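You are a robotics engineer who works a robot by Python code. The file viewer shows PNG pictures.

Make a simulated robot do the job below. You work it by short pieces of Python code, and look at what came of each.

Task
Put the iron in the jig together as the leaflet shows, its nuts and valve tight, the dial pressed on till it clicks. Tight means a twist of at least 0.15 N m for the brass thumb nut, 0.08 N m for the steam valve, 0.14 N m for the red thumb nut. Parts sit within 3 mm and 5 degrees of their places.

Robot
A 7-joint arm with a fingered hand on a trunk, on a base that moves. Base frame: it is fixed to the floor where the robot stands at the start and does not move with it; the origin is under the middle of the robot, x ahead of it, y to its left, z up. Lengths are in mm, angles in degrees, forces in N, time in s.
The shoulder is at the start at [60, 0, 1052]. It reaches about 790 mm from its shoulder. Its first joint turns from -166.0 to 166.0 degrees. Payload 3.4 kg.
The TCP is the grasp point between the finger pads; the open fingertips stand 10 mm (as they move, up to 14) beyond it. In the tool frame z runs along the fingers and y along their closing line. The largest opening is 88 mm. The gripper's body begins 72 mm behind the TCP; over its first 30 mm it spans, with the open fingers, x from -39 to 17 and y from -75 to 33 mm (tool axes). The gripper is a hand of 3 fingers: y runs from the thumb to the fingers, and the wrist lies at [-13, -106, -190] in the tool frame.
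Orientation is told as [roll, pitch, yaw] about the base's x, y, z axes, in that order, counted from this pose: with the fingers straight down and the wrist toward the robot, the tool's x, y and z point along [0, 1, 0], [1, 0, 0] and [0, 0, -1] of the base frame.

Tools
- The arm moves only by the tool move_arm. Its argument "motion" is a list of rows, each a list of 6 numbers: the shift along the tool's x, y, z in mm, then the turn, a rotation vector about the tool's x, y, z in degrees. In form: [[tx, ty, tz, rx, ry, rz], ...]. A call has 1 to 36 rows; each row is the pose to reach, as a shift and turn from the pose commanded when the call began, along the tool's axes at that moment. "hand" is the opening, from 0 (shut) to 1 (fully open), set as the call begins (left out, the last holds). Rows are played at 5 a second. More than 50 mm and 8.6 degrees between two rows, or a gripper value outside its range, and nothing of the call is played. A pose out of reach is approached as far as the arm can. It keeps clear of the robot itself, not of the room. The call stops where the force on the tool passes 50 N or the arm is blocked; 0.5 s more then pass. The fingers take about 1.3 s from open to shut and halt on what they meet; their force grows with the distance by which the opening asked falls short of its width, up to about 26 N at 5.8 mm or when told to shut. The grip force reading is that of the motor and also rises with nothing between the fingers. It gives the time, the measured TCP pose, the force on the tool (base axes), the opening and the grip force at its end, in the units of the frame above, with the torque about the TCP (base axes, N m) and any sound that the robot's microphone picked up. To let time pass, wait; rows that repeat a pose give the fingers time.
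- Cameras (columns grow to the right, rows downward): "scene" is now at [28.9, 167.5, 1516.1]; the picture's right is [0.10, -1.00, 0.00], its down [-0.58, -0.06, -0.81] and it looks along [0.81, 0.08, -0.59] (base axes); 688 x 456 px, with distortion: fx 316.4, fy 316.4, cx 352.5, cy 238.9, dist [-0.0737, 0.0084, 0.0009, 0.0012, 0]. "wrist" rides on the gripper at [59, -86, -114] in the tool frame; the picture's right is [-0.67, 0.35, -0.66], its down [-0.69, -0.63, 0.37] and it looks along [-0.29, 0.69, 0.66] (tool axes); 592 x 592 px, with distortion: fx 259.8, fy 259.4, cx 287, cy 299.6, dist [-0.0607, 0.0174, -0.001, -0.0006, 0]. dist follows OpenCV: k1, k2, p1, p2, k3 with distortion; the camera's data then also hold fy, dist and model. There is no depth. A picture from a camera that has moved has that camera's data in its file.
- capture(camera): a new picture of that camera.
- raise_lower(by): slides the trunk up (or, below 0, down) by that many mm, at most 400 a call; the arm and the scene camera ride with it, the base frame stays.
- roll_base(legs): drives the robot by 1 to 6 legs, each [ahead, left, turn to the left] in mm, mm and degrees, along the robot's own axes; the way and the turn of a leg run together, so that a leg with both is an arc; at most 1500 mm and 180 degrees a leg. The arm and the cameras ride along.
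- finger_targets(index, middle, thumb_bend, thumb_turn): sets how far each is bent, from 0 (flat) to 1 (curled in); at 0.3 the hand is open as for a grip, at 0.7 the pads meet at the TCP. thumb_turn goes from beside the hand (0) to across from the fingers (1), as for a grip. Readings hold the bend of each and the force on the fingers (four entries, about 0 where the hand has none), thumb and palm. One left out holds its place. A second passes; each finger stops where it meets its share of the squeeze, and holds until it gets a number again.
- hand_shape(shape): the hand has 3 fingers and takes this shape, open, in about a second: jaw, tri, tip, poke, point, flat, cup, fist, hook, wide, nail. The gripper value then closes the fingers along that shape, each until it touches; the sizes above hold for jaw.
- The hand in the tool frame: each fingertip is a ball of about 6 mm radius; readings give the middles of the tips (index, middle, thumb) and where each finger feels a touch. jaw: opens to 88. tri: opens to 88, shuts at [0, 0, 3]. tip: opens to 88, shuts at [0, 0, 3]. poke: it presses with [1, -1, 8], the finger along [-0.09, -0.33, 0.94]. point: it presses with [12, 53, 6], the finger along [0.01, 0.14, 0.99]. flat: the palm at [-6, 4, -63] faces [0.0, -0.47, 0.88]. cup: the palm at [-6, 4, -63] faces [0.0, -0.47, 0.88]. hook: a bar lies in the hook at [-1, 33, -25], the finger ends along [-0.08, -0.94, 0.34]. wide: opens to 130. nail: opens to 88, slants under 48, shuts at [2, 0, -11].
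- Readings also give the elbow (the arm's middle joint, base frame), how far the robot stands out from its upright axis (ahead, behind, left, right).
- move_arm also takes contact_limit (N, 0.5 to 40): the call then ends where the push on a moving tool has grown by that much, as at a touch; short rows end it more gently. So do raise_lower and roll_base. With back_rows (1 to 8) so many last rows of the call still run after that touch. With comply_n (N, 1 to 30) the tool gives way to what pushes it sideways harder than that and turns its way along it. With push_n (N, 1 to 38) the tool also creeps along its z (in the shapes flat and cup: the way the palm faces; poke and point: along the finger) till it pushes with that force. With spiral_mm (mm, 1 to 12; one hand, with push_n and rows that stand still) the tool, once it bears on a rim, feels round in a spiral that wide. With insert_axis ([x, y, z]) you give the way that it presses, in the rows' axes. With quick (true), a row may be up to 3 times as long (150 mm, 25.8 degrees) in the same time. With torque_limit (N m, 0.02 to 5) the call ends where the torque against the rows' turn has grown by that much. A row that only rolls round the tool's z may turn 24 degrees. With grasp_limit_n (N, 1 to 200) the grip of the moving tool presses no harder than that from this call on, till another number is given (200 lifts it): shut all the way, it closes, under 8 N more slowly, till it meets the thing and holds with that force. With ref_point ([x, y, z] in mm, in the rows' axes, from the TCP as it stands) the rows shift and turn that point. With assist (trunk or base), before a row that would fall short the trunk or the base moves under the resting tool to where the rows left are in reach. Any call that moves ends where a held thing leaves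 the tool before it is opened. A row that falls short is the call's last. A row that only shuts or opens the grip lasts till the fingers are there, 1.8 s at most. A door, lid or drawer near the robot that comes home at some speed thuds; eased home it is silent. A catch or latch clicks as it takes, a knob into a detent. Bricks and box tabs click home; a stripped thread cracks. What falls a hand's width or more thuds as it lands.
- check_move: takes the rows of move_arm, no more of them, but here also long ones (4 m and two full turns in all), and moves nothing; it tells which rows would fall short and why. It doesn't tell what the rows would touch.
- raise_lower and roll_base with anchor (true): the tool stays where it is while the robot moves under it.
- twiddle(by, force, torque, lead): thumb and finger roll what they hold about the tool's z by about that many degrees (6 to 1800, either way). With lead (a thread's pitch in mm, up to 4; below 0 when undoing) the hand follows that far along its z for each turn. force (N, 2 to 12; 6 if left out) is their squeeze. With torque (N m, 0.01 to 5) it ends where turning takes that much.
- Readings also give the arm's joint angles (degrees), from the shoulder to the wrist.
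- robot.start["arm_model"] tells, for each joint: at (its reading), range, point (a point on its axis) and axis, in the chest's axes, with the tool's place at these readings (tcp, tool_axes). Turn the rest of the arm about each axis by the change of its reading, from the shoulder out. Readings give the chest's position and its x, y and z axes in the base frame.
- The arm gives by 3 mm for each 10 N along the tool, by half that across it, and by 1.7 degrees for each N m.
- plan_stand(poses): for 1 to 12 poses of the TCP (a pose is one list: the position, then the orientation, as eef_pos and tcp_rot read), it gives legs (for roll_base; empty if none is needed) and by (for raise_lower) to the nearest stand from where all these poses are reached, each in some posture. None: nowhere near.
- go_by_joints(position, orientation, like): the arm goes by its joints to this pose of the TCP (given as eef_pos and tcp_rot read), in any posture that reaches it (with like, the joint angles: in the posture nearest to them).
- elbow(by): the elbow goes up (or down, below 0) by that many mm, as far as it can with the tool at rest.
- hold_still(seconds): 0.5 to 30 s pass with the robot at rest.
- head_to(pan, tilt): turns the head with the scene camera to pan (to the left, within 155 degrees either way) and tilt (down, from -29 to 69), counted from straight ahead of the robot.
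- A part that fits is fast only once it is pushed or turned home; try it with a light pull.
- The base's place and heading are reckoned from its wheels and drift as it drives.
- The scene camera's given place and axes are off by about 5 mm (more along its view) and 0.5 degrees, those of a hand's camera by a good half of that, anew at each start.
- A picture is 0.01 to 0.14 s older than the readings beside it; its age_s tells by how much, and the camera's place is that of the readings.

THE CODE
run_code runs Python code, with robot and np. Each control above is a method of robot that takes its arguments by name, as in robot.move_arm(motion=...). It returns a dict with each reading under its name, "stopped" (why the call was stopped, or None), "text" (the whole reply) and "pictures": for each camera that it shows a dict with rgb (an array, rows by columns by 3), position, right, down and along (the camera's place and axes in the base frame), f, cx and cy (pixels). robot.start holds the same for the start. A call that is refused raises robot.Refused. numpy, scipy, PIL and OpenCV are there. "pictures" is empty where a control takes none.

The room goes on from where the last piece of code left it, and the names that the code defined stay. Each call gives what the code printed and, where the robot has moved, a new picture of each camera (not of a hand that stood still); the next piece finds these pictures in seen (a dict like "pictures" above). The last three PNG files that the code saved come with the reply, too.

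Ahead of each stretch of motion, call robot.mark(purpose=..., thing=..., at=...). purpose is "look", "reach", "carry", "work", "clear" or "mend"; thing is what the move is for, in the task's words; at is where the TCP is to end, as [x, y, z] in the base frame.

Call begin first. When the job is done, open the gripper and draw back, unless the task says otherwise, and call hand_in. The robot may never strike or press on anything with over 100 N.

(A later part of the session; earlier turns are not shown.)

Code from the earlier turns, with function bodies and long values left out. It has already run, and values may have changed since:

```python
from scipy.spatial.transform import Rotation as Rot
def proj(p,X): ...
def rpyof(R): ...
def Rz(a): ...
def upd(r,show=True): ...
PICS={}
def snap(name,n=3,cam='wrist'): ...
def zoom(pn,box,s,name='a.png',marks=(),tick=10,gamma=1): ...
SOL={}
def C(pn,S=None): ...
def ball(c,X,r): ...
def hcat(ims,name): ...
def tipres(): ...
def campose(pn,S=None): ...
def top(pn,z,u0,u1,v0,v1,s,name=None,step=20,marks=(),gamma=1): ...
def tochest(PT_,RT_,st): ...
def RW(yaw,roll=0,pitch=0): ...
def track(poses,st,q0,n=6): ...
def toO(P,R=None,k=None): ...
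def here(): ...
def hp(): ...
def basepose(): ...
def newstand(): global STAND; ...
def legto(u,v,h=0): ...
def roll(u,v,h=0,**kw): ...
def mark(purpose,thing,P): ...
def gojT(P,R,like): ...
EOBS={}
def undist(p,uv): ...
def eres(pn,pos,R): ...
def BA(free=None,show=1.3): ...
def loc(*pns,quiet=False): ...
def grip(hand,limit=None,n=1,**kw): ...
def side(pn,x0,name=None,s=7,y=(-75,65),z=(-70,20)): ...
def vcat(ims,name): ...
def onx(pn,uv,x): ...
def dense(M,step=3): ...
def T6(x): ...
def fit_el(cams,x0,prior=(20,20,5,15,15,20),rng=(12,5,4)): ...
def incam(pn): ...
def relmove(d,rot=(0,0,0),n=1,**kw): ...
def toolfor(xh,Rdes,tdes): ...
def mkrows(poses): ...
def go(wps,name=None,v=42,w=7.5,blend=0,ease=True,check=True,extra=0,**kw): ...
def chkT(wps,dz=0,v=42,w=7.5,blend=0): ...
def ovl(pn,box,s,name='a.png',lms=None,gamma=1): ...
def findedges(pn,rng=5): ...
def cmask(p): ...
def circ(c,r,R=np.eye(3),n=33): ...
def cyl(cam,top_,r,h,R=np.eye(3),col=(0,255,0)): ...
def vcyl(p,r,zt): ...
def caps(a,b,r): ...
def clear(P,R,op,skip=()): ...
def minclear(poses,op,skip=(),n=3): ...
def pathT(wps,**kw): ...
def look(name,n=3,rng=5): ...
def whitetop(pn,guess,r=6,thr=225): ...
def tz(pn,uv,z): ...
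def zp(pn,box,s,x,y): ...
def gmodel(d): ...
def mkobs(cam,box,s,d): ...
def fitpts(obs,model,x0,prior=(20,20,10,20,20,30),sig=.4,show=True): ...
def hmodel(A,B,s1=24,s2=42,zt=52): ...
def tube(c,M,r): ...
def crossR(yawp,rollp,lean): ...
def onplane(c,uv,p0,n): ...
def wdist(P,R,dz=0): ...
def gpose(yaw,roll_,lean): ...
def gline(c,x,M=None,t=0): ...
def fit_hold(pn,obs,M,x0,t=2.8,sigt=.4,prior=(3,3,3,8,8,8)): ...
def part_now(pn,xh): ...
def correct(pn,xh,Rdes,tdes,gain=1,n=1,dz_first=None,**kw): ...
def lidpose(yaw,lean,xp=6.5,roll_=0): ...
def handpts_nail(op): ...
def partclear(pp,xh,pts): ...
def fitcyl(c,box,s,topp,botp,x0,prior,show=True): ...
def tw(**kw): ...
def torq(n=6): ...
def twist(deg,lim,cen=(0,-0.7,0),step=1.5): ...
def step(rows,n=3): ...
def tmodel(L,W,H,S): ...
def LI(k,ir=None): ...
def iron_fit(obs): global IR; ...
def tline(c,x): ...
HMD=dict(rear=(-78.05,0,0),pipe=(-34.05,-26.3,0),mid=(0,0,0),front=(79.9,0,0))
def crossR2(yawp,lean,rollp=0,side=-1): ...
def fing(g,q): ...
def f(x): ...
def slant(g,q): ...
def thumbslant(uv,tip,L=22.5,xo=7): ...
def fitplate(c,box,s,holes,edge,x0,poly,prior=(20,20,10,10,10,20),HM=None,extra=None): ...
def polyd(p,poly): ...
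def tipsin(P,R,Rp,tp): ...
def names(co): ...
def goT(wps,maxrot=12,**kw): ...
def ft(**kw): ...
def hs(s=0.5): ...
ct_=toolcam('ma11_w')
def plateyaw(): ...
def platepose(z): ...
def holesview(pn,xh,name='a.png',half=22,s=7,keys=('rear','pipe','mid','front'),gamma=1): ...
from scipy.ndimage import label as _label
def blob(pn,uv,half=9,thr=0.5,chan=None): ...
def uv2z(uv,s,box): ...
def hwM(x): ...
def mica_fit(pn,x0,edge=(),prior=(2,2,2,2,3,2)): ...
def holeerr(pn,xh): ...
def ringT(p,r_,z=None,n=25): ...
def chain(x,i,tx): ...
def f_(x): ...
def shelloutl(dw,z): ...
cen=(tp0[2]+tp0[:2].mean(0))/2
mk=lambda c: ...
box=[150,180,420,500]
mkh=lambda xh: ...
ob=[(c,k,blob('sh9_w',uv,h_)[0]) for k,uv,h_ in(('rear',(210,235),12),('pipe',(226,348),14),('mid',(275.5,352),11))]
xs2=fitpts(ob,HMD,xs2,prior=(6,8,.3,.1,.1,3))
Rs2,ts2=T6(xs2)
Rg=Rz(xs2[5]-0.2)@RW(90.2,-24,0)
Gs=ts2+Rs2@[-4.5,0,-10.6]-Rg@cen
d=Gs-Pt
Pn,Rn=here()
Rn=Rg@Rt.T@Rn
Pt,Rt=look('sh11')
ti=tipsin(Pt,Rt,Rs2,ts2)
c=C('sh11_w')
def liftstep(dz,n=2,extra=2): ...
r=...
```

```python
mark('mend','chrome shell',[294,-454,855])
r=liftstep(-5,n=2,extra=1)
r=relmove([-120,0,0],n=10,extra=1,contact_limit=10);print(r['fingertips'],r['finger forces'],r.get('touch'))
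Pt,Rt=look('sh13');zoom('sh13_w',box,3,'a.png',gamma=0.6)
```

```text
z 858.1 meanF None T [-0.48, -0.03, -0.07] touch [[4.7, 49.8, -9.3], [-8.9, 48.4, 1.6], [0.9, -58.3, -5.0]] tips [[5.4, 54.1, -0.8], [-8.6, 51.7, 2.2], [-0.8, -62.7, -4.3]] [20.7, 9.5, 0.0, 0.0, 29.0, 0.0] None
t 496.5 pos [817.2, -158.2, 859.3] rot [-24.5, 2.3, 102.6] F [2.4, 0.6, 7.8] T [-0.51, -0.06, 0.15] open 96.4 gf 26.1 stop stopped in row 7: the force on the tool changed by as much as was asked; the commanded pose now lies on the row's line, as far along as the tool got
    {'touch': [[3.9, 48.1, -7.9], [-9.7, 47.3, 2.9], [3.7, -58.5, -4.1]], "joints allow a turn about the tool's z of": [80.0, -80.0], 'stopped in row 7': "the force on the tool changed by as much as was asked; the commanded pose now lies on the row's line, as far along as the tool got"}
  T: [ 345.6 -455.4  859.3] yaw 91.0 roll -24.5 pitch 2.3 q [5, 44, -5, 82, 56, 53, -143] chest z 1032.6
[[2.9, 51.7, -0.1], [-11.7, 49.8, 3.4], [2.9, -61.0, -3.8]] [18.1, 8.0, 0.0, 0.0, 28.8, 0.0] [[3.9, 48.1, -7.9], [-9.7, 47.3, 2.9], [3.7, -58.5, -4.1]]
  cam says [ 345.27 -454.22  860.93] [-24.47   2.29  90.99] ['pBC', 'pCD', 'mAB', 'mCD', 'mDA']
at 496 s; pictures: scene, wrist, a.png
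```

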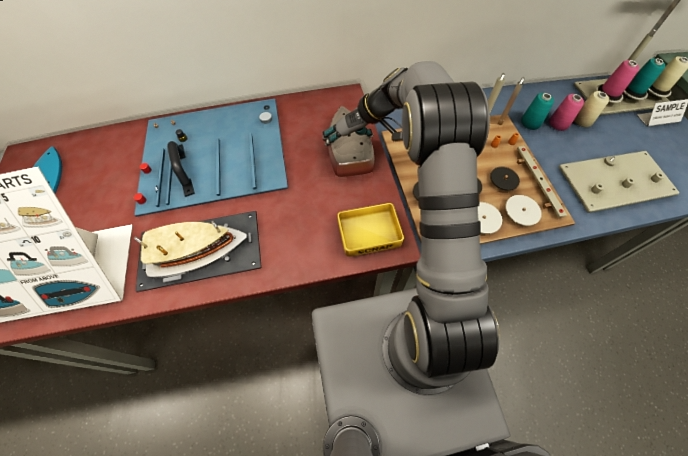

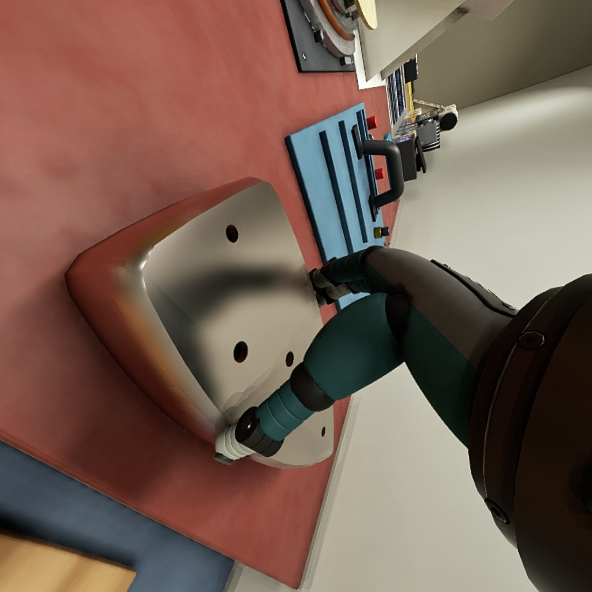

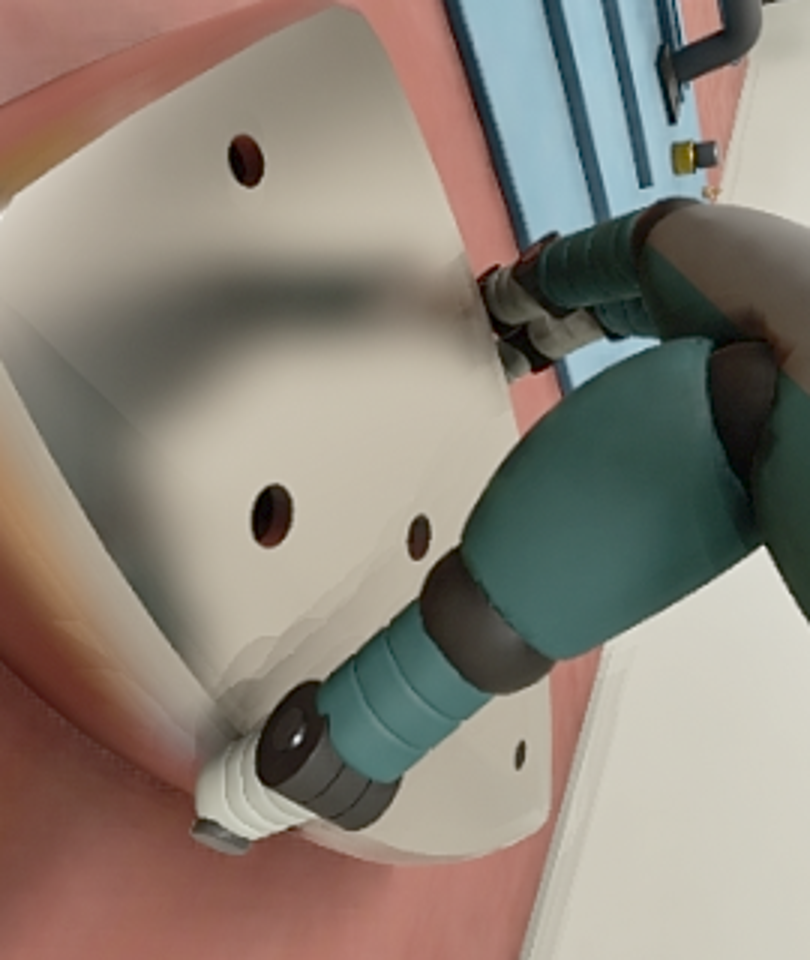

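```python
r=grip(0.95,n=2)
Pn,Rn=here()
r=goT([(Pn+[0,0,14],Rn),(np.array([354,-457,882.]),RW(89,-2,0))],maxrot=30,v=12,w=5,blend=5,extra=1)
Pt,Rt=look('sh14');c=C('sh14_w');print(wdist(Pt,Rt),r['fingertips'])
zoom('sh14_w',[80,150,480,560],3,'a.png',gamma=0.7)
```

```text
t 498.9 pos [817.0, -157.6, 860.7] rot [-24.6, 3.1, 102.9] F [1.4, -0.1, -0.5] T [-0.02, 0.0, 0.01] open 123.8 gf 0.0 stop None
    {'mean force': [-0.27, 1.01, 2.65], "joints allow a turn about the tool's z of": [80.0, -80.0]}
  tips [[5.6, 67.0, -8.9], [-9.5, 67.7, -7.6], [0.4, -67.7, -10.7]] ff [0.1, 0.0, 0.0, 0.0, 0.0, 0.0]
t 500.9 pos [825.9, -159.4, 879.6] rot [-1.6, -2.0, 100.1] F [-0.3, 1.4, 0.3] T [-0.02, -0.03, 0.01] open 123.0 gf 0.0 stop None
    {"joints allow a turn about the tool's z of": [190.0, -10.0]}
  T: [ 353.8 -458.3  879.6] yaw 88.5 roll -1.6 pitch -2.0 q [5, 64, -9, 42, 47, 83, -109] chest z 1032.5
  cam says [ 354.2  -457.43  879.82] [-1.63 -2.02 88.42] ['pBC', 'pCD', 'pDA', 'mAB', 'mCD', 'mDA']
556.8589494700853 [[5.6, 67.0, -8.9], [-9.5, 67.7, -7.6], [0.4, -67.7, -10.7]]
at 501 s; pictures: scene, wrist, a.png
```

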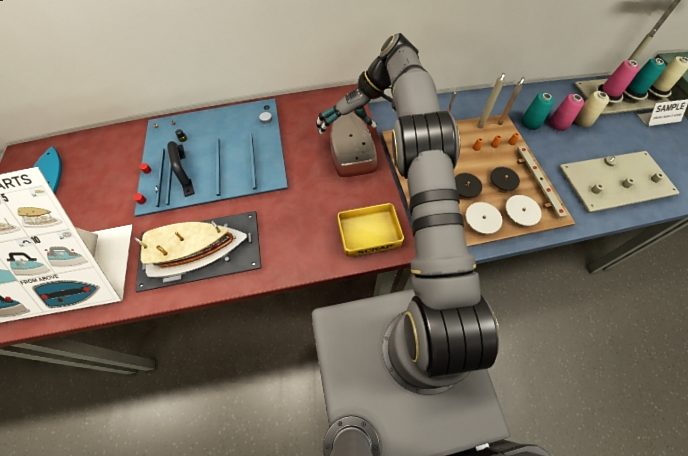

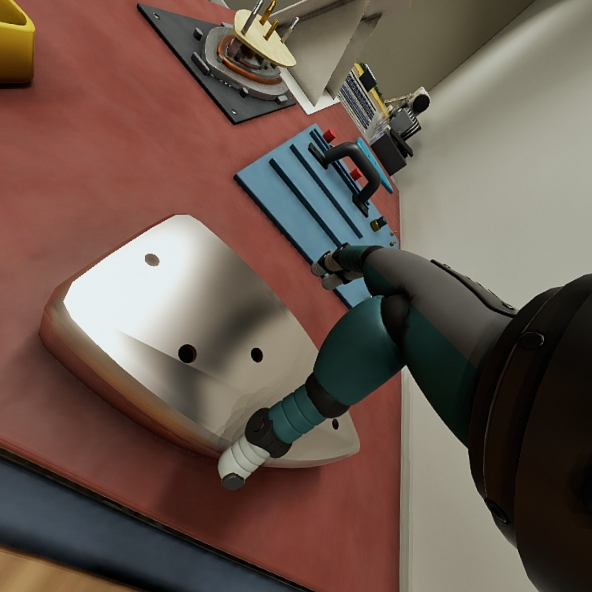

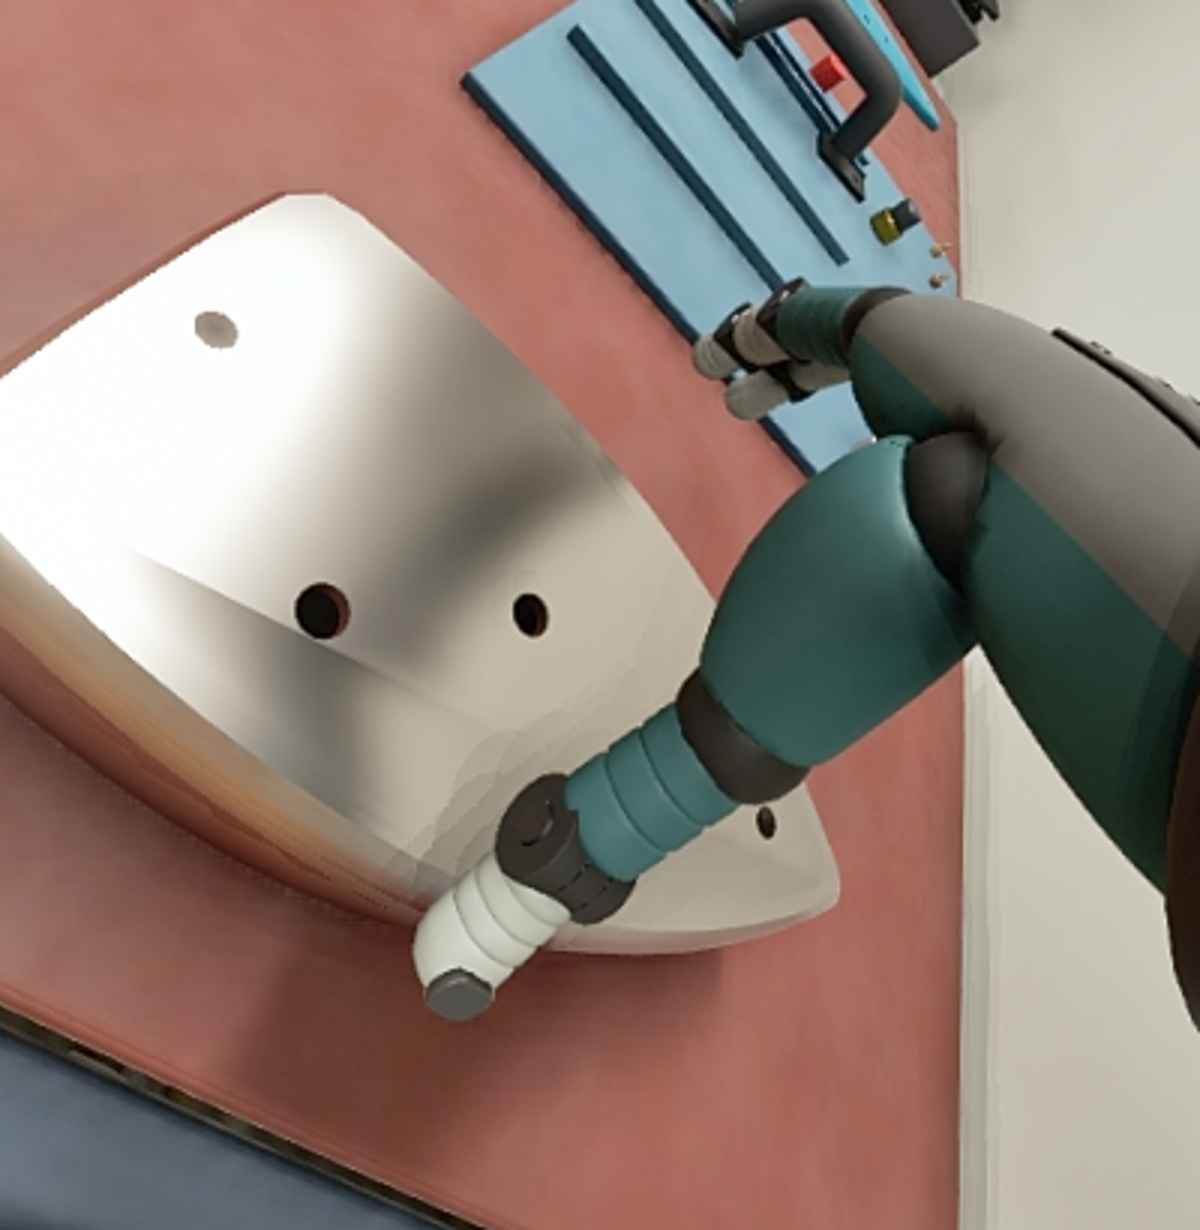

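```python
ob=mkobs(c,[80,150],3,{'rear':(216,329),'pipe':(322,611),'mid':(530,614),'front':(766,821)})
xs2=fitpts(ob,HMD,[351,-457,866.5,0,0,-2],prior=(10,10,.5,.2,.2,8));Rs2,ts2=T6(xs2)
Rg=RW(90+xs2[5],-1.5,-1.5)
Gs=ts2+Rs2@[3.5,-2.0,-12.6]
print(Gs,[(Rs2.T@(Gs+Rg@t-ts2)).round(1) for t in ([5,57,-1.5],[-9.2,55,0.5],[0,-56,-2.2])],wdist(Gs,Rg))
d=Gs-Pt;Pn,Rn=here();Rn=Rg@Rt.T@Rn
r=goT([(Pn+d*[1,1,0.3],Rn),(Pn+d,Rn)],v=8,contact_limit=3,extra=1,hand=1.0)
Pt,Rt=look('sh15');c=C('sh15_w');print(tipsin(Pt,Rt,Rs2,ts2),r.get('touch'),Rs2.T@(Pt-ts2))
box=[100,180,420,500];zoom('sh15_w',box,3,'a.png',mk(c),gamma=0.6)
```

```text
fit [ 349.43 -465.29  866.61    0.04   -0.01   -0.82] rms 0.24 px sd [0.16 0.23 0.31 0.2  0.17 0.17]
[ 352.91 -467.33  854.01] [array([-1.5, 54.9, -9.8]), array([ 12.7,  53. , -11.5]), array([  3.4, -58. , -11.8])] 557.8426631117377
t 502.7 pos [825.8, -169.4, 852.8] rot [-1.5, -1.6, 100.5] F [-0.1, 0.3, -0.8] T [-0.03, 0.01, 0.0] open 130.0 gf 0.1 stop None
    {"joints allow a turn about the tool's z of": [190.0, 0.0]}
  T: [ 351.7 -468.1  852.8] yaw 88.9 roll -1.5 pitch -1.6 q [6, 66, -9, 42, 47, 81, -111] chest z 1032.5
sh15_w [('pB:table', 'pC:table', -1.2), ('pC:table', 'pD:table', -2.1), ('pD:plate', 'pA:plate', -1.5)]
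  cam says [ 351.41 -465.8   853.75] [-1.91 -1.44 88.8 ] ['pBC', 'pCD', 'pDA', 'mAB', 'mCD', 'mDA']
[[ -2.5  69.8   0.9]
 [ 11.3  70.5   0.1]
 [  1.3 -72.   -1.7]] None [  1.98  -0.49 -12.86]
at 503 s; pictures: scene, wrist, a.png
```

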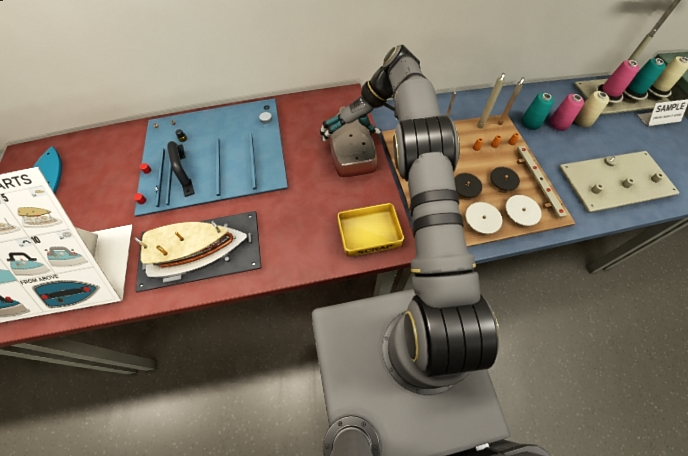

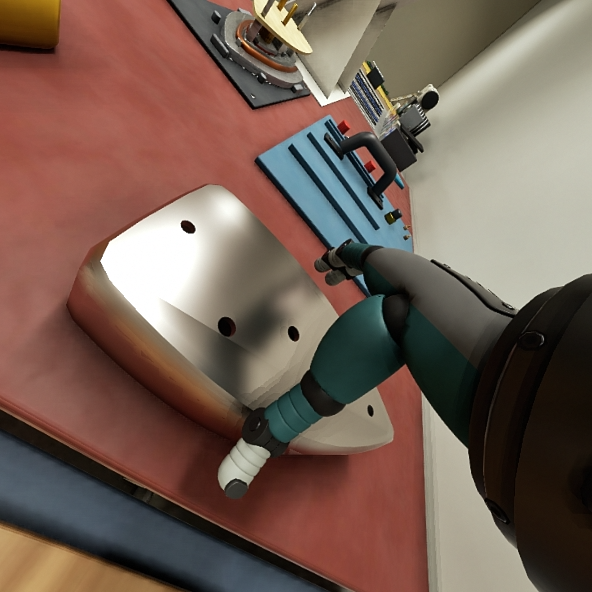

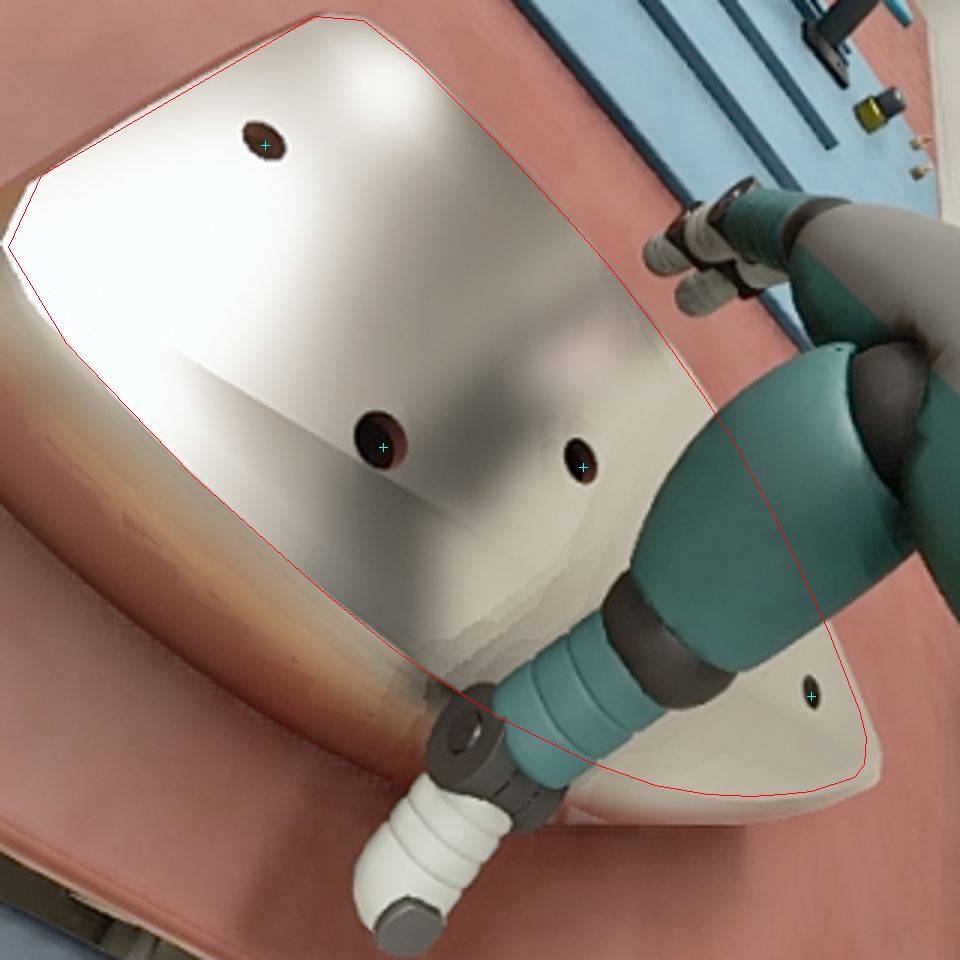

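```python
EOBS.pop('sh15_w',None);SOL.pop(('noise','sh15_w'),None)
Pt,Rt=here()
x0=np.r_[Rt.T@(ts2-Pt),Rot.from_matrix(Rt.T@Rs2).as_euler('xyz',degrees=True)]
xh=fitpts(mkobs(ct_,box,3,{'rear':(264,140),'pipe':(380,440),'mid':(581,460),'front':(811,692)}),HMD,x0,prior=(3,3,1.2,.4,.4,2))
Rh,th=T6(xh);print('TCP in shell',(-Rh.T@th).round(1),[(Rh.T@(np.array(t)-th)).round(1) for t in ([5,57,-1.5],[-9.2,55,0.5],[0,-56,-2.2])])
```

```text
fit [  2.51   1.62 -12.81 178.65  -1.52 179.8 ] rms 0.20 px sd [0.14 0.26 0.29 0.43 0.2  0.18]
TCP in shell [  2.8  -1.3 -12.8] [array([ -2. ,  55.6, -10.1]), array([ 12.3,  53.6, -11.7]), array([  2.6, -57.4, -11.9])]
at 503 s; pictures: none, as the robot has not moved
```

```python
r=relmove([0.3,-1.0,0],n=1)
r=grip(0,200,n=4)
snap('sh16',2)
def shell_hand(pn,xh,prior=(2,2,1.5,1.5,1.5,2),keys=('rear','pipe','mid','front')):
    Rh,th=T6(xh);ob=[]
    for k in keys:
        uv=proj(ct_,Rh@np.array(HMD[k],float)+th)[0]
        a=PICS[pn]['rgb'].astype(float).sum(2);u0,v0=int(round(uv[0])),int(round(uv[1]));h_={'rear':13,'pipe':15,'mid':12,'front':9}[k]
        w=a[v0-h_:v0+h_+1,u0-h_:u0+h_+1];from scipy.ndimage import uniform_filter as uf
        s_=uf(w,3);s_[:3]=s_[-3:]=1e9;s_[:,:3]=s_[:,-3:]=1e9;i,j=np.unravel_index(s_.argmin(),s_.shape)
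        uv=np.array([u0-h_+j,v0-h_+i],float)
        for it in range(2): uv=blob(pn,uv,h_ if k!='front' else 7)[0]
        ob.append((ct_,k,uv))
    x=fitpts(ob,HMD,xh,prior=prior);return x,ob
xh,ob=shell_hand('sh16_w',xh);Rh,th=T6(xh)
print([(Rh.T@(np.array(t)-th)).round(1) for t in r['fingertips']],[(Rh.T@(np.array(t)-th)).round(1) for t in r['touch'] if t])
zoom('sh16_w',box,3,'a.png',mkh(xh)+[(np.array([o[2] for o in ob]),(255,0,0))],gamma=0.6)
```

```text
t 503.1 pos [825.8, -169.6, 852.6] rot [-1.5, -1.6, 100.5] F [0.2, -1.0, 0.6] T [0.01, 0.02, 0.04] open 130.0 gf 0.1 stop None
    {"joints allow a turn about the tool's z of": [200.0, 0.0]}
  T: [ 351.7 -468.3  852.6] yaw 88.9 roll -1.5 pitch -1.6 q [6, 66, -9, 42, 47, 81, -111] chest z 1032.5
t 505.5 pos [825.8, -169.5, 855.1] rot [-1.5, -1.7, 100.5] F [1.1, 1.3, 4.0] T [0.0, 0.01, 0.0] open 99.3 gf 26.2 stop None
    {'mean force': [0.1, 0.76, 1.51], 'touch': [[4.8, 52.4, -4.9], [-9.5, 50.4, 0.7], [-0.2, -53.7, -8.5]], "joints allow a turn about the tool's z of": [200.0, 0.0]}
  tips [[5.2, 56.2, -0.9], [-9.1, 53.3, 0.5], [0.0, -57.9, -3.1]] ff [17.1, 8.8, 0.1, 0.0, 24.6, 0.0]
fit [  3.33  -0.65 -10.88 181.84  -1.03 180.12] rms 0.54 px sd [0.2  0.39 0.44 1.39 0.36 0.31]
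[array([ -1.8,  56.5, -11.8]), array([ 12.5,  53.6, -12.9]), array([  3.6, -57.5,  -5.9])] [array([-1.5, 52.8, -7.7]), array([ 12.9,  50.7, -13. ]), array([  3.7, -53.1,  -0.6])]
at 506 s; pictures: scene, wrist, a.png
```

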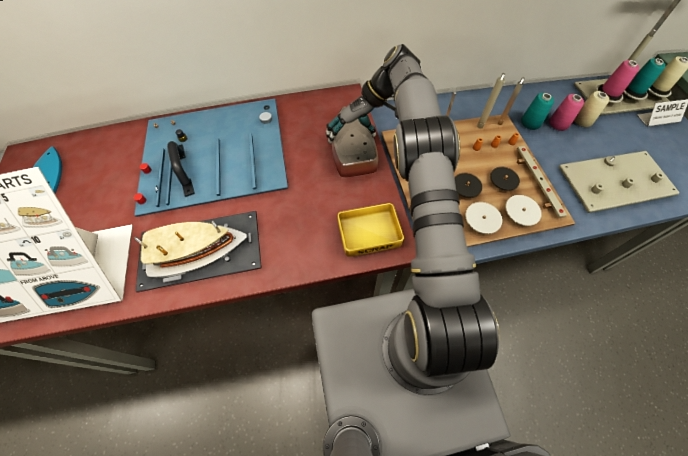

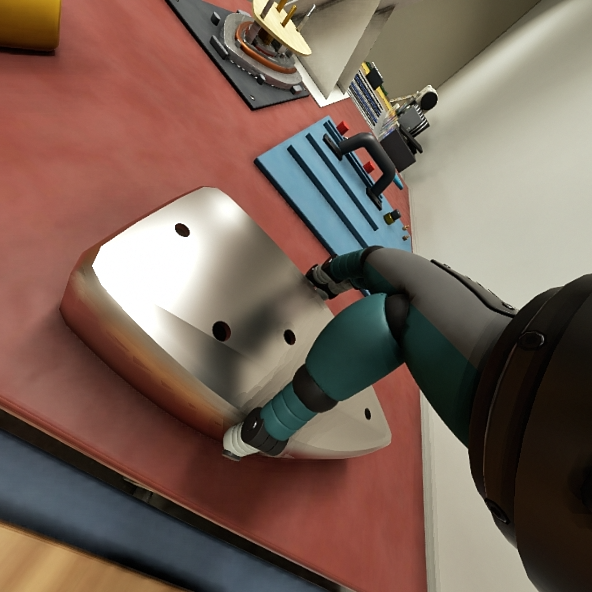

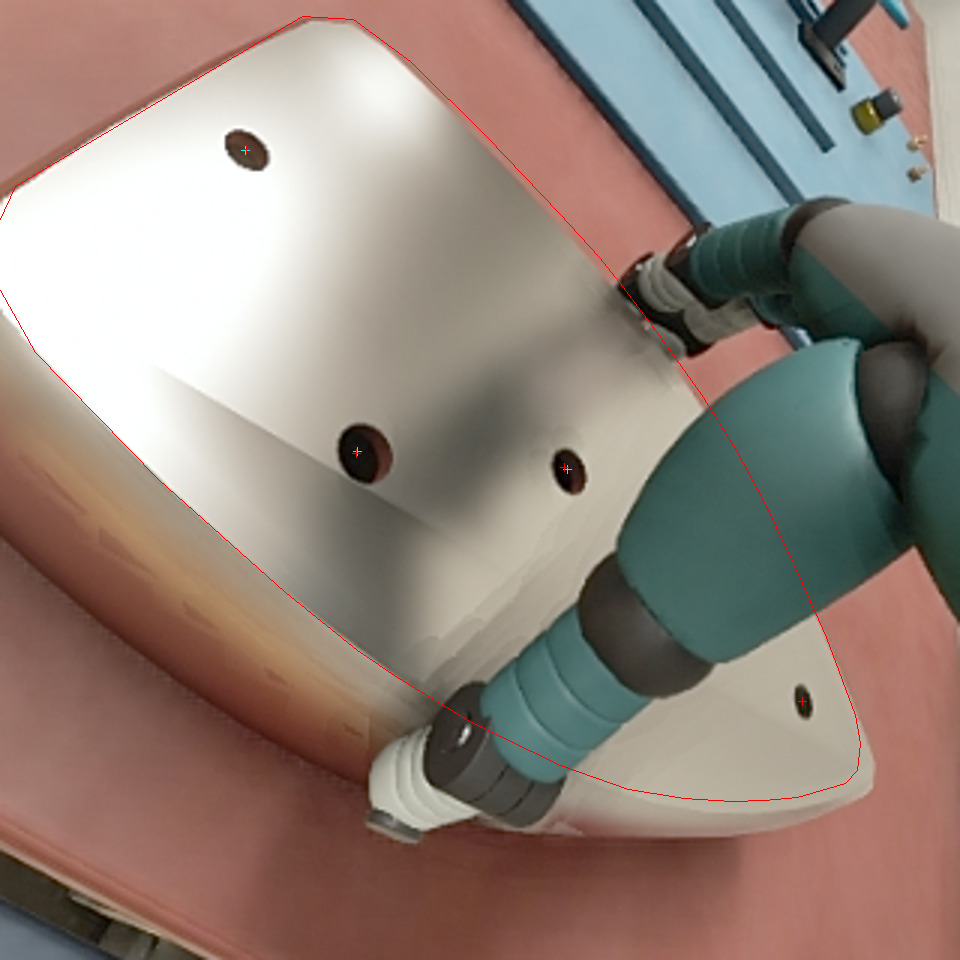

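```python
mark('carry','chrome shell',[125.4,-56,873])
r=liftstep(4)
if r['touch'][2][2]<-6.3:
    r=liftstep(3)
if r['touch'][2][2]<-6.3:
    r=liftstep(3,extra=4)
snap('sh17',2);zoom('sh17_w',box,3,'a.png',mkh(xh),gamma=0.6)
```

```text
z 855.0 meanF [0.28, 0.42, -1.02] T [0.01, -0.02, 0.01] touch [[6.3, 52.6, -4.5], [-7.7, 49.5, 1.2], [0.9, -54.3, -8.5]] tips [[5.7, 55.1, -0.3], [-9.2, 52.9, 1.8], [1.1, -58.3, -3.0]] [17.0, 8.9, 0.1, 0.0, 25.6, 0.0] None
z 858.6 meanF [-0.12, 0.72, -1.9] T [-0.02, 0.04, -0.02] touch [[5.3, 52.2, -4.1], [-7.7, 50.0, 1.9], [3.4, -52.4, -7.9]] tips [[5.1, 56.5, -1.5], [-9.2, 52.9, 1.8], [1.0, -57.6, -1.6]] [17.4, 9.6, 0.1, 0.0, 27.2, 0.1] None
z 863.3 meanF [0.03, -0.3, -1.75] T [0.0, -0.01, 0.0] touch [[6.8, 52.0, -3.7], [-8.8, 50.0, 1.7], [1.9, -53.6, -6.7]] tips [[4.7, 54.4, -0.5], [-9.2, 52.9, 1.8], [1.0, -57.6, -1.6]] [16.7, 9.5, 0.0, 0.1, 26.4, 0.0] None
at 509 s; pictures: scene, wrist, a.png
```

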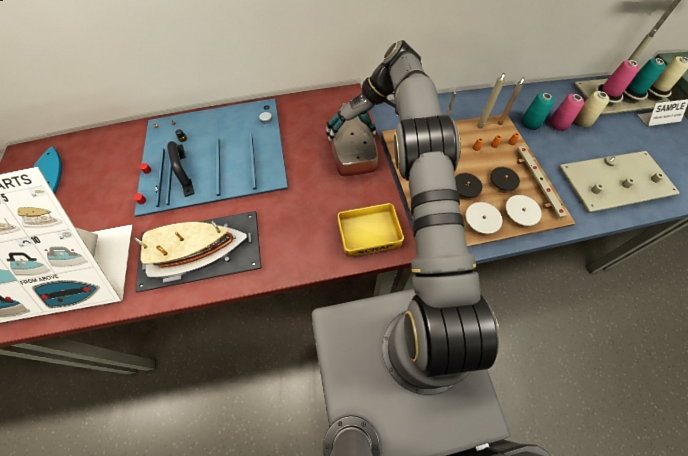

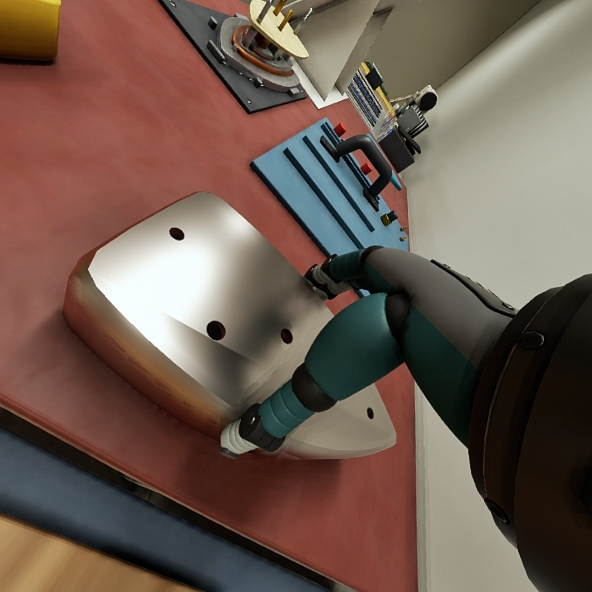

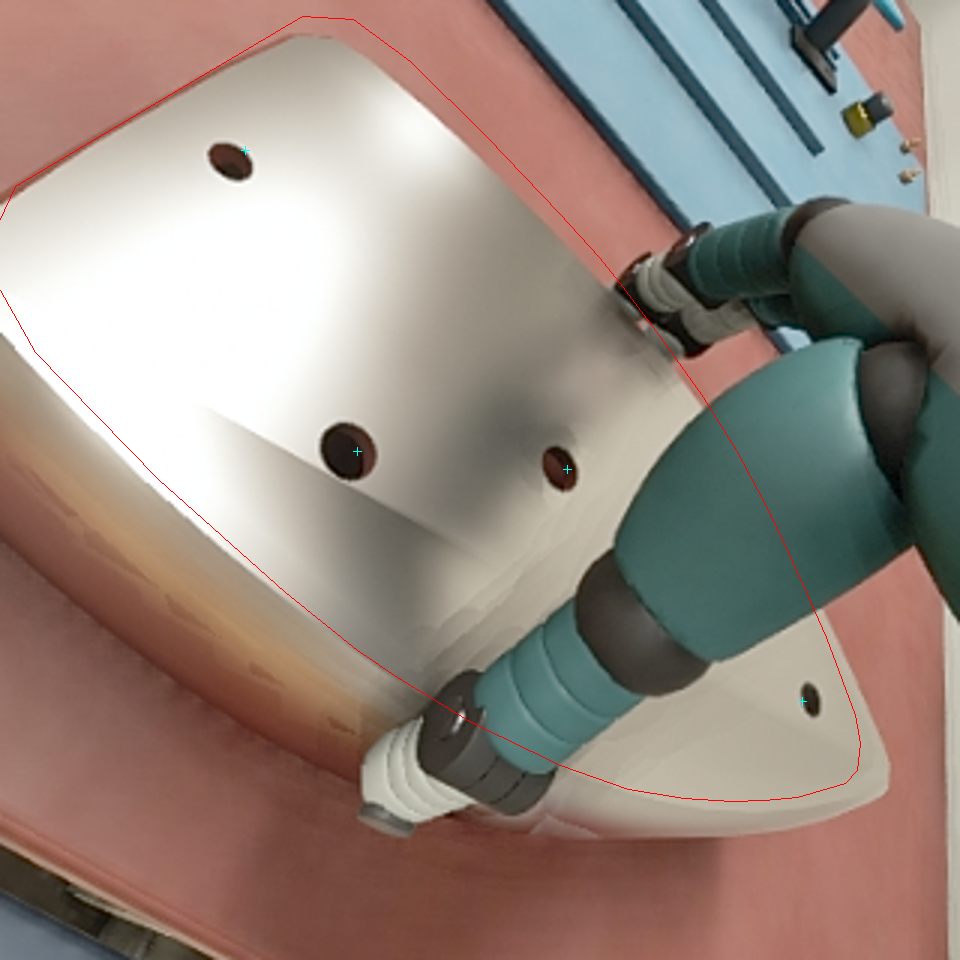

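```python
def blob2(pn,uv,half=12):
    """centroid of the dark hole, bounded by half-way brightness to the local surround"""
    a=PICS[pn]['rgb'].astype(float)[...,1];u0,v0=int(round(uv[0])),int(round(uv[1]));w=a[v0-half:v0+half+1,u0-half:u0+half+1]
    yy,xx=np.mgrid[-half:half+1,-half:half+1];rim=(np.maximum(abs(xx),abs(yy))==half)
    A_=np.c_[np.ones(rim.sum()),xx[rim],yy[rim]];co=np.linalg.lstsq(A_,w[rim],rcond=None)[0];good=abs(A_@co-w[rim])<25
    if good.sum()>10: co=np.linalg.lstsq(A_[good],w[rim][good],rcond=None)[0]
    bg=co[0]+co[1]*xx+co[2]*yy;q=w/bg;wt=np.clip((0.8-q)/0.3,0,1);lab,_=_label(wt>0.3);wt=wt*(np.maximum.reduce([np.roll(np.roll(lab==lab[half,half],i,0),j,1) for i in(-1,0,1) for j in(-1,0,1)]))
    return np.array([u0+(wt*xx).sum()/wt.sum(),v0+(wt*yy).sum()/wt.sum()])
def shell_hand(pn,xh,prior=(2,2,1.5,2,3,2),keys=('rear','pipe','mid','front')):
    Rh,th=T6(xh);ob=[];from scipy.ndimage import uniform_filter as uf
    for k in keys:
        uv=proj(ct_,Rh@np.array(HMD[k],float)+th)[0]
        a=PICS[pn]['rgb'].astype(float).sum(2);u0,v0=int(round(uv[0])),int(round(uv[1]));h_={'rear':13,'pipe':14,'mid':11,'front':8}[k]
        w=a[v0-h_:v0+h_+1,u0-h_:u0+h_+1];s_=uf(w,3);s_[:3]=s_[-3:]=1e9;s_[:,:3]=s_[:,-3:]=1e9;i,j=np.unravel_index(s_.argmin(),s_.shape)
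        uv=np.array([u0-h_+j,v0-h_+i],float)
        for it in range(3): uv=blob2(pn,uv,h_)
        ob.append((ct_,k,uv))
    x=fitpts(ob,HMD,xh,prior=prior);print('   ',[o[2].round(1).tolist() for o in ob]);return x,ob
x16,_=shell_hand('sh16_w',[2.5,0,-10.5,178.6,-1.5,180])
x17,_=shell_hand('sh17_w',x16)
r=hs(2.0);snap('sh18',2)
xh,ob=shell_hand('sh18_w',x17);Rh,th=T6(xh)
Pt,Rt=here();print((shelloutl(12,-43.8)@Rh.T+th)@Rt.T[:,2]+Pt[2])
print([(Rh.T@(np.array(t)-th)).round(1) for t in r['fingertips']],[(Rh.T@(np.array(t)-th)).round(1) for t in r['touch'] if t])
```

```text
fit [  3.03  -1.03 -11.38 179.01  -1.49 179.75] rms 0.13 px sd [0.13 0.25 0.3  0.83 0.22 0.17]
    [[181.9, 229.6], [221.0, 330.7], [289.2, 336.7], [367.4, 413.7]]
fit [  4.3   -0.85  -9.94 179.15   1.59 180.13] rms 0.14 px sd [0.13 0.25 0.29 0.86 0.22 0.17]
    [[176.4, 233.4], [215.6, 330.0], [286.1, 335.6], [369.9, 412.8]]
t 510.6 pos [826.2, -169.6, 863.2] rot [-1.5, -1.6, 100.6] F [0.8, 0.0, -2.5] T [-0.01, -0.03, -0.01] open 96.1 gf 25.9 stop None
    {'mean force': [-0.09, 0.06, -2.17], 'touch': [[5.3, 51.7, -3.4], [-8.5, 50.2, 1.7], [0.9, -54.2, -7.2]]}
   [[4.7, 54.4, -0.5], [-9.2, 52.9, 1.8], [1.0, -57.6, -1.6]] [0.27, 0.28, 0.1, 0.97] [18.0, 10.4, 0.0, 0.0, 28.4, 0.0]
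fit [  4.09  -1.04  -9.91 179.08   1.56 180.07] rms 0.14 px sd [0.13 0.25 0.29 0.87 0.22 0.17]
    [[176.4, 233.9], [215.8, 330.7], [286.2, 336.1], [369.9, 413.2]]
[824.43 825.01 825.86 827.05 828.27 828.99 829.41 830.17 831.14 831.94 832.63 833.23 833.68 834.18 834.92 835.14 835.02 834.61 833.61 832.97 832.4  831.66
 830.85 829.94 828.9  828.1  827.67 826.95 825.76 824.63 823.91 823.68 824.43]
[array([-0.9, 55.6, -8.5]), array([ 12.9,  54.1, -11.2]), array([  2.9, -56.4,  -9.3])] [array([-1.5, 52.8, -5.6]), array([ 12.2,  51.4, -11.1]), array([  3.2, -53.1,  -3.7])]
at 511 s; pictures: scene, wrist
```

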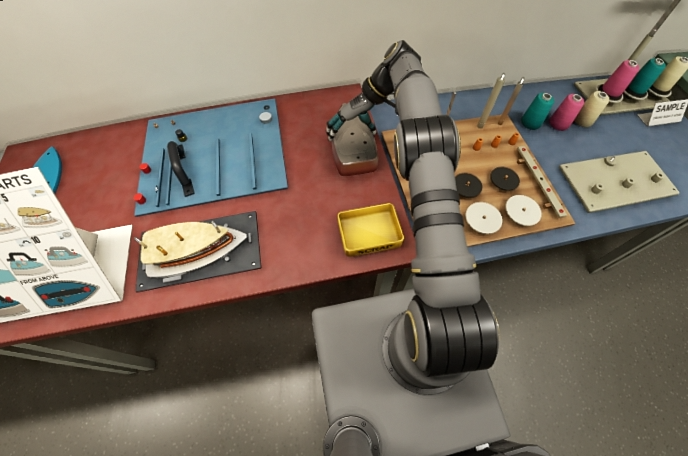

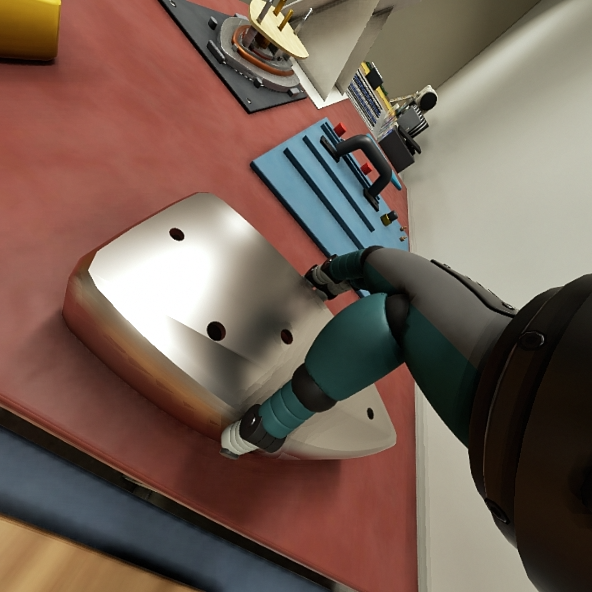

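```python
r=liftstep(8,n=4,extra=4);snap('sh19',2)
xh,ob=shell_hand('sh19_w',xh);Rh,th=T6(xh)
Pt,Rt=here();print(((shelloutl(12,-43.8)@Rh.T+th)@Rt.T[:,2]+Pt[2]).min())
print([(Rh.T@(np.array(t)-th)).round(1) for t in r['fingertips']],[(Rh.T@(np.array(t)-th)).round(1) for t in r['touch'] if t])
```

```text
z 871.0 meanF [-0.06, -0.02, -2.13] T [0.0, 0.02, 0.0] touch [[6.1, 52.2, -3.5], [-7.4, 51.2, 2.4], [-0.2, -53.1, -7.2]] tips [[6.1, 55.9, -0.8], [-7.6, 54.2, 1.6], [0.0, -57.2, -1.5]] [17.1, 11.2, 0.0, 0.0, 28.3, 0.0] None
fit [  4.    -0.17  -9.72 179.84   1.87 179.27] rms 0.62 px sd [0.13 0.27 0.29 0.91 0.23 0.18]
    [[175.8, 235.1], [216.2, 331.2], [286.8, 333.7], [370.6, 410.5]]
830.3776728362095
[array([-1.7, 56.1, -8.7]), array([ 11.9,  54.2, -11.6]), array([  3. , -57.1,  -8.5])] [array([-1.6, 52.4, -6. ]), array([ 11.7,  51.3, -12.4]), array([  3.4, -53. ,  -2.8])]
at 512 s; pictures: scene, wrist
```

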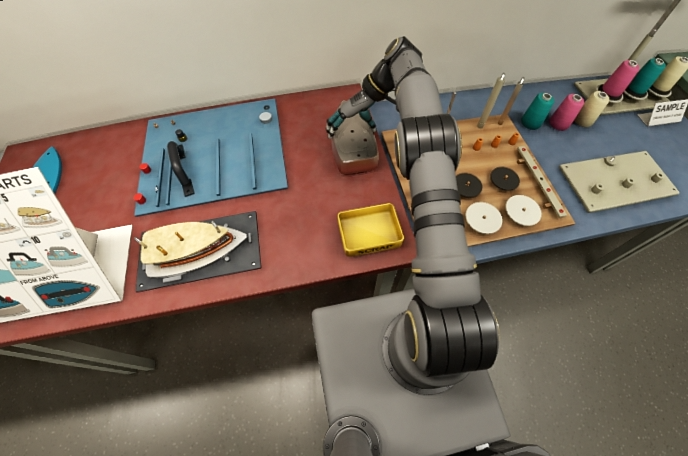

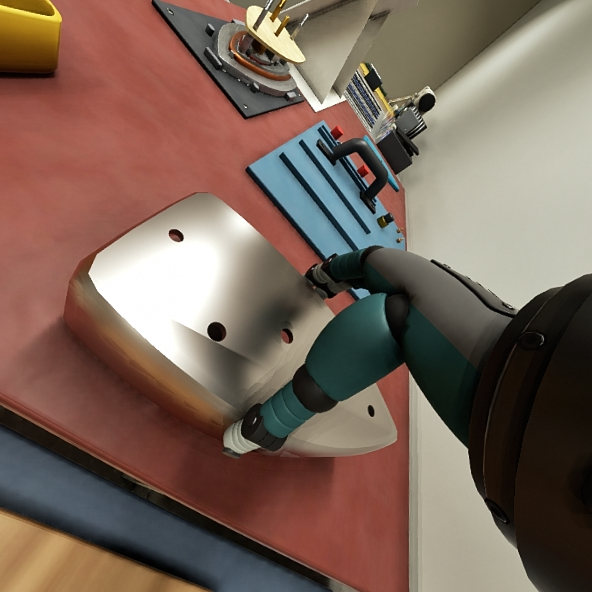

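```python
xh=fitpts(mkobs(ct_,[0,0],1,{'rear':(175.8,235.1),'pipe':(216.2,331.2),'mid':(286.6,335.6),'front':(370.6,410.5)}),HMD,xh,prior=(2,2,1.5,1,3,2))
Rd,td=platepose(975);Pd,Rtd=toolfor(xh,Rd,td);print(Pd,rpyof(Rtd))
bt=np.array([-305,-90.]);db=bt-basepose()[:2]
Pn,Rn=here();W3=(Pd-np.r_[db,0],Rtd)
wp=[(Pn+[-12,0,25],Rn),(np.array([275,-455,945.]),RW(55,0,-1)),W3]
pp=pathT(wp,v=16,w=4,blend=20);print(len(pp),W3[0],chkT(wp,v=16,w=4,blend=20))
r=goT(wp,maxrot=100,v=16,w=4,blend=20);print(r['fingertips'],r['finger forces'],r.get('touch'))
snap('sh20',2);zoom('sh20_w',box,3,'a.png',mkh(xh),gamma=0.6)
```

```text
fit [  3.96  -0.22  -9.64 179.79   1.85 179.3 ] rms 0.06 px sd [0.13 0.23 0.29 0.69 0.22 0.16]
[125.68 -56.43 965.24] [ 1.85 -0.19  0.89]
25 [ 179.94 -452.19  965.24] every row is in reach
t 517.9 pos [652.3, -188.0, 966.1] rot [1.6, -0.3, 12.8] F [0.2, -0.5, -2.7] T [-0.02, -0.04, 0.01] open 95.9 gf 26.3 stop None
    {'touch': [[5.6, 52.8, -4.4], [-7.4, 49.5, 2.6], [1.5, -55.0, -7.7]], "joints allow a turn about the tool's z of": [0.0, 0.0]}
  T: [ 178.  -451.4  966.1] yaw 1.2 roll 1.6 pitch -0.3 q [-6, -10, -2, 134, -1, 20, 3] chest z 1033.0
[[5.5, 55.4, -0.8], [-9.5, 53.6, 2.7], [-0.2, -58.1, -2.2]] [16.7, 11.9, 0.0, 0.0, 28.6, 0.0] [[5.6, 52.8, -4.4], [-7.4, 49.5, 2.6], [1.5, -55.0, -7.7]]
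at 518 s; pictures: scene, wrist, a.png
```

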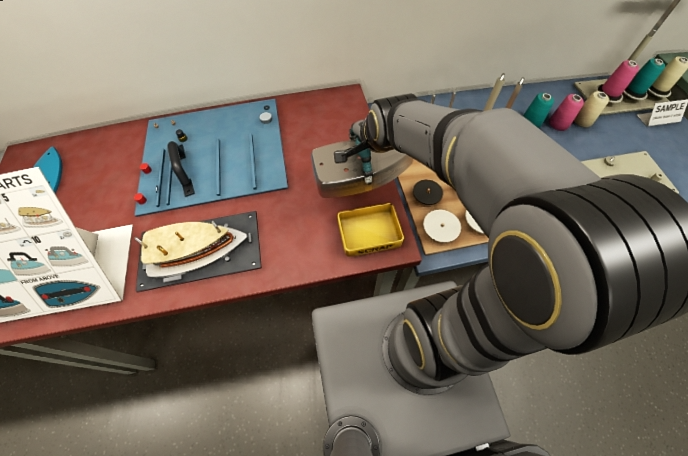

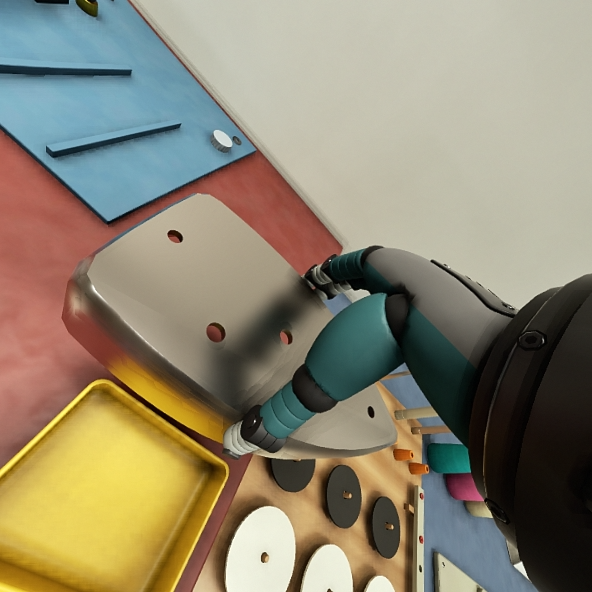

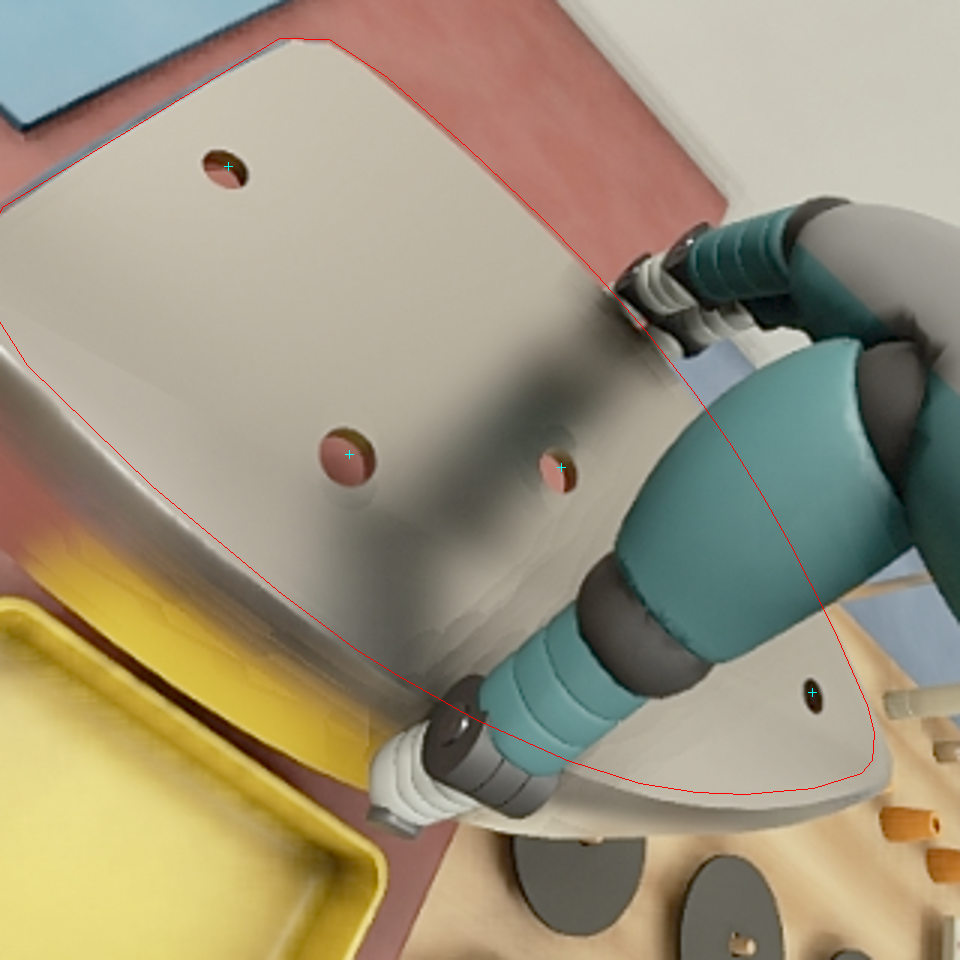

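```python
r=upd(robot.raise_lower(by=-110,anchor=True));hp();print(r['fingertips'],r['finger forces'],r.get('touch'))
if r['stopped'] is None and here()[0][2]>960:
    r=roll(bt[0],bt[1],0);print(r['fingertips'],r['finger forces'],r.get('touch'))
    snap('sh21',3);snap('sh21',3,'scene');loc('sh21_w','sh21_s');hp();part_now('sh21_w',xh)
    zoom('sh21_w',[30,150,450,540],3,'a.png',mkh(xh),gamma=0.7)
```

```text
t 520.0 pos [652.6, -187.8, 968.1] rot [1.6, -0.3, 12.8] F [0.0, -0.3, -1.3] T [-0.04, -0.03, -0.01] open 95.4 gf 26.2 stop None
    {'touch': [[4.4, 52.0, -3.4], [-7.8, 50.7, 2.5], [2.4, -53.1, -8.2]]}
  T: [ 178.4 -451.3  968.1] yaw 1.2 roll 1.6 pitch -0.3 q [-7, -18, -4, 119, -2, 41, 4] chest z 925.3
[[5.5, 55.4, -0.8], [-9.5, 53.6, 2.7], [1.5, -58.2, -1.7]] [16.2, 11.6, 0.0, 0.0, 27.8, 0.0] [[4.4, 52.0, -3.4], [-7.8, 50.7, 2.5], [2.4, -53.1, -8.2]]
t 522.7 pos [518.9, 192.6, 965.4] rot [1.5, -0.3, 13.6] F [-0.5, 0.2, -2.0] T [-0.02, -0.04, -0.02] open 96.0 gf 26.0 stop None
    {'touch': [[4.3, 51.0, -2.8], [-7.8, 48.9, 2.4], [0.4, -53.8, -6.5]]}
  base [-305.3  -87.7    0.5]
  T: [123.9 -51.8 965.4] yaw 2.0 roll 1.5 pitch -0.3 q [-7, -18, -3, 119, -2, 41, 4] chest z 925.8
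[[5.5, 55.4, -0.8], [-9.7, 51.7, 3.1], [0.1, -57.9, -3.0]] [16.4, 11.4, 0.0, 0.0, 27.6, 0.0] [[4.3, 51.0, -2.8], [-7.8, 48.9, 2.4], [0.4, -53.8, -6.5]]
loc [('sh21_w', ['pAB', 'pCD', 'pDA', 'mAB'], array([-0.04,  0.03,  0.49, -0.03,  0.02, -0.01])), ('sh21_s', ['pAB', 'pBC', 'pCD', 'pDA', 'mAB', 'mDA'], array([ 0.11, -0.08,  0.06, -0.03, -0.04,  0.  ]))] [(('stand', 10), array([-1.24,  3.62, -0.99]), array([0.61, 0.94, 0.1 ]))]
  T: [123.6 -57.8 965.4] yaw 1.7 roll 1.5 pitch -0.3 q [-7, -18, -3, 119, -2, 41, 4] chest z 925.8
  part at [123.31 -53.51 976.27] rpy [  0.06  -0.32 -87.7 ]
at 523 s; pictures: scene, wrist, a.png
```

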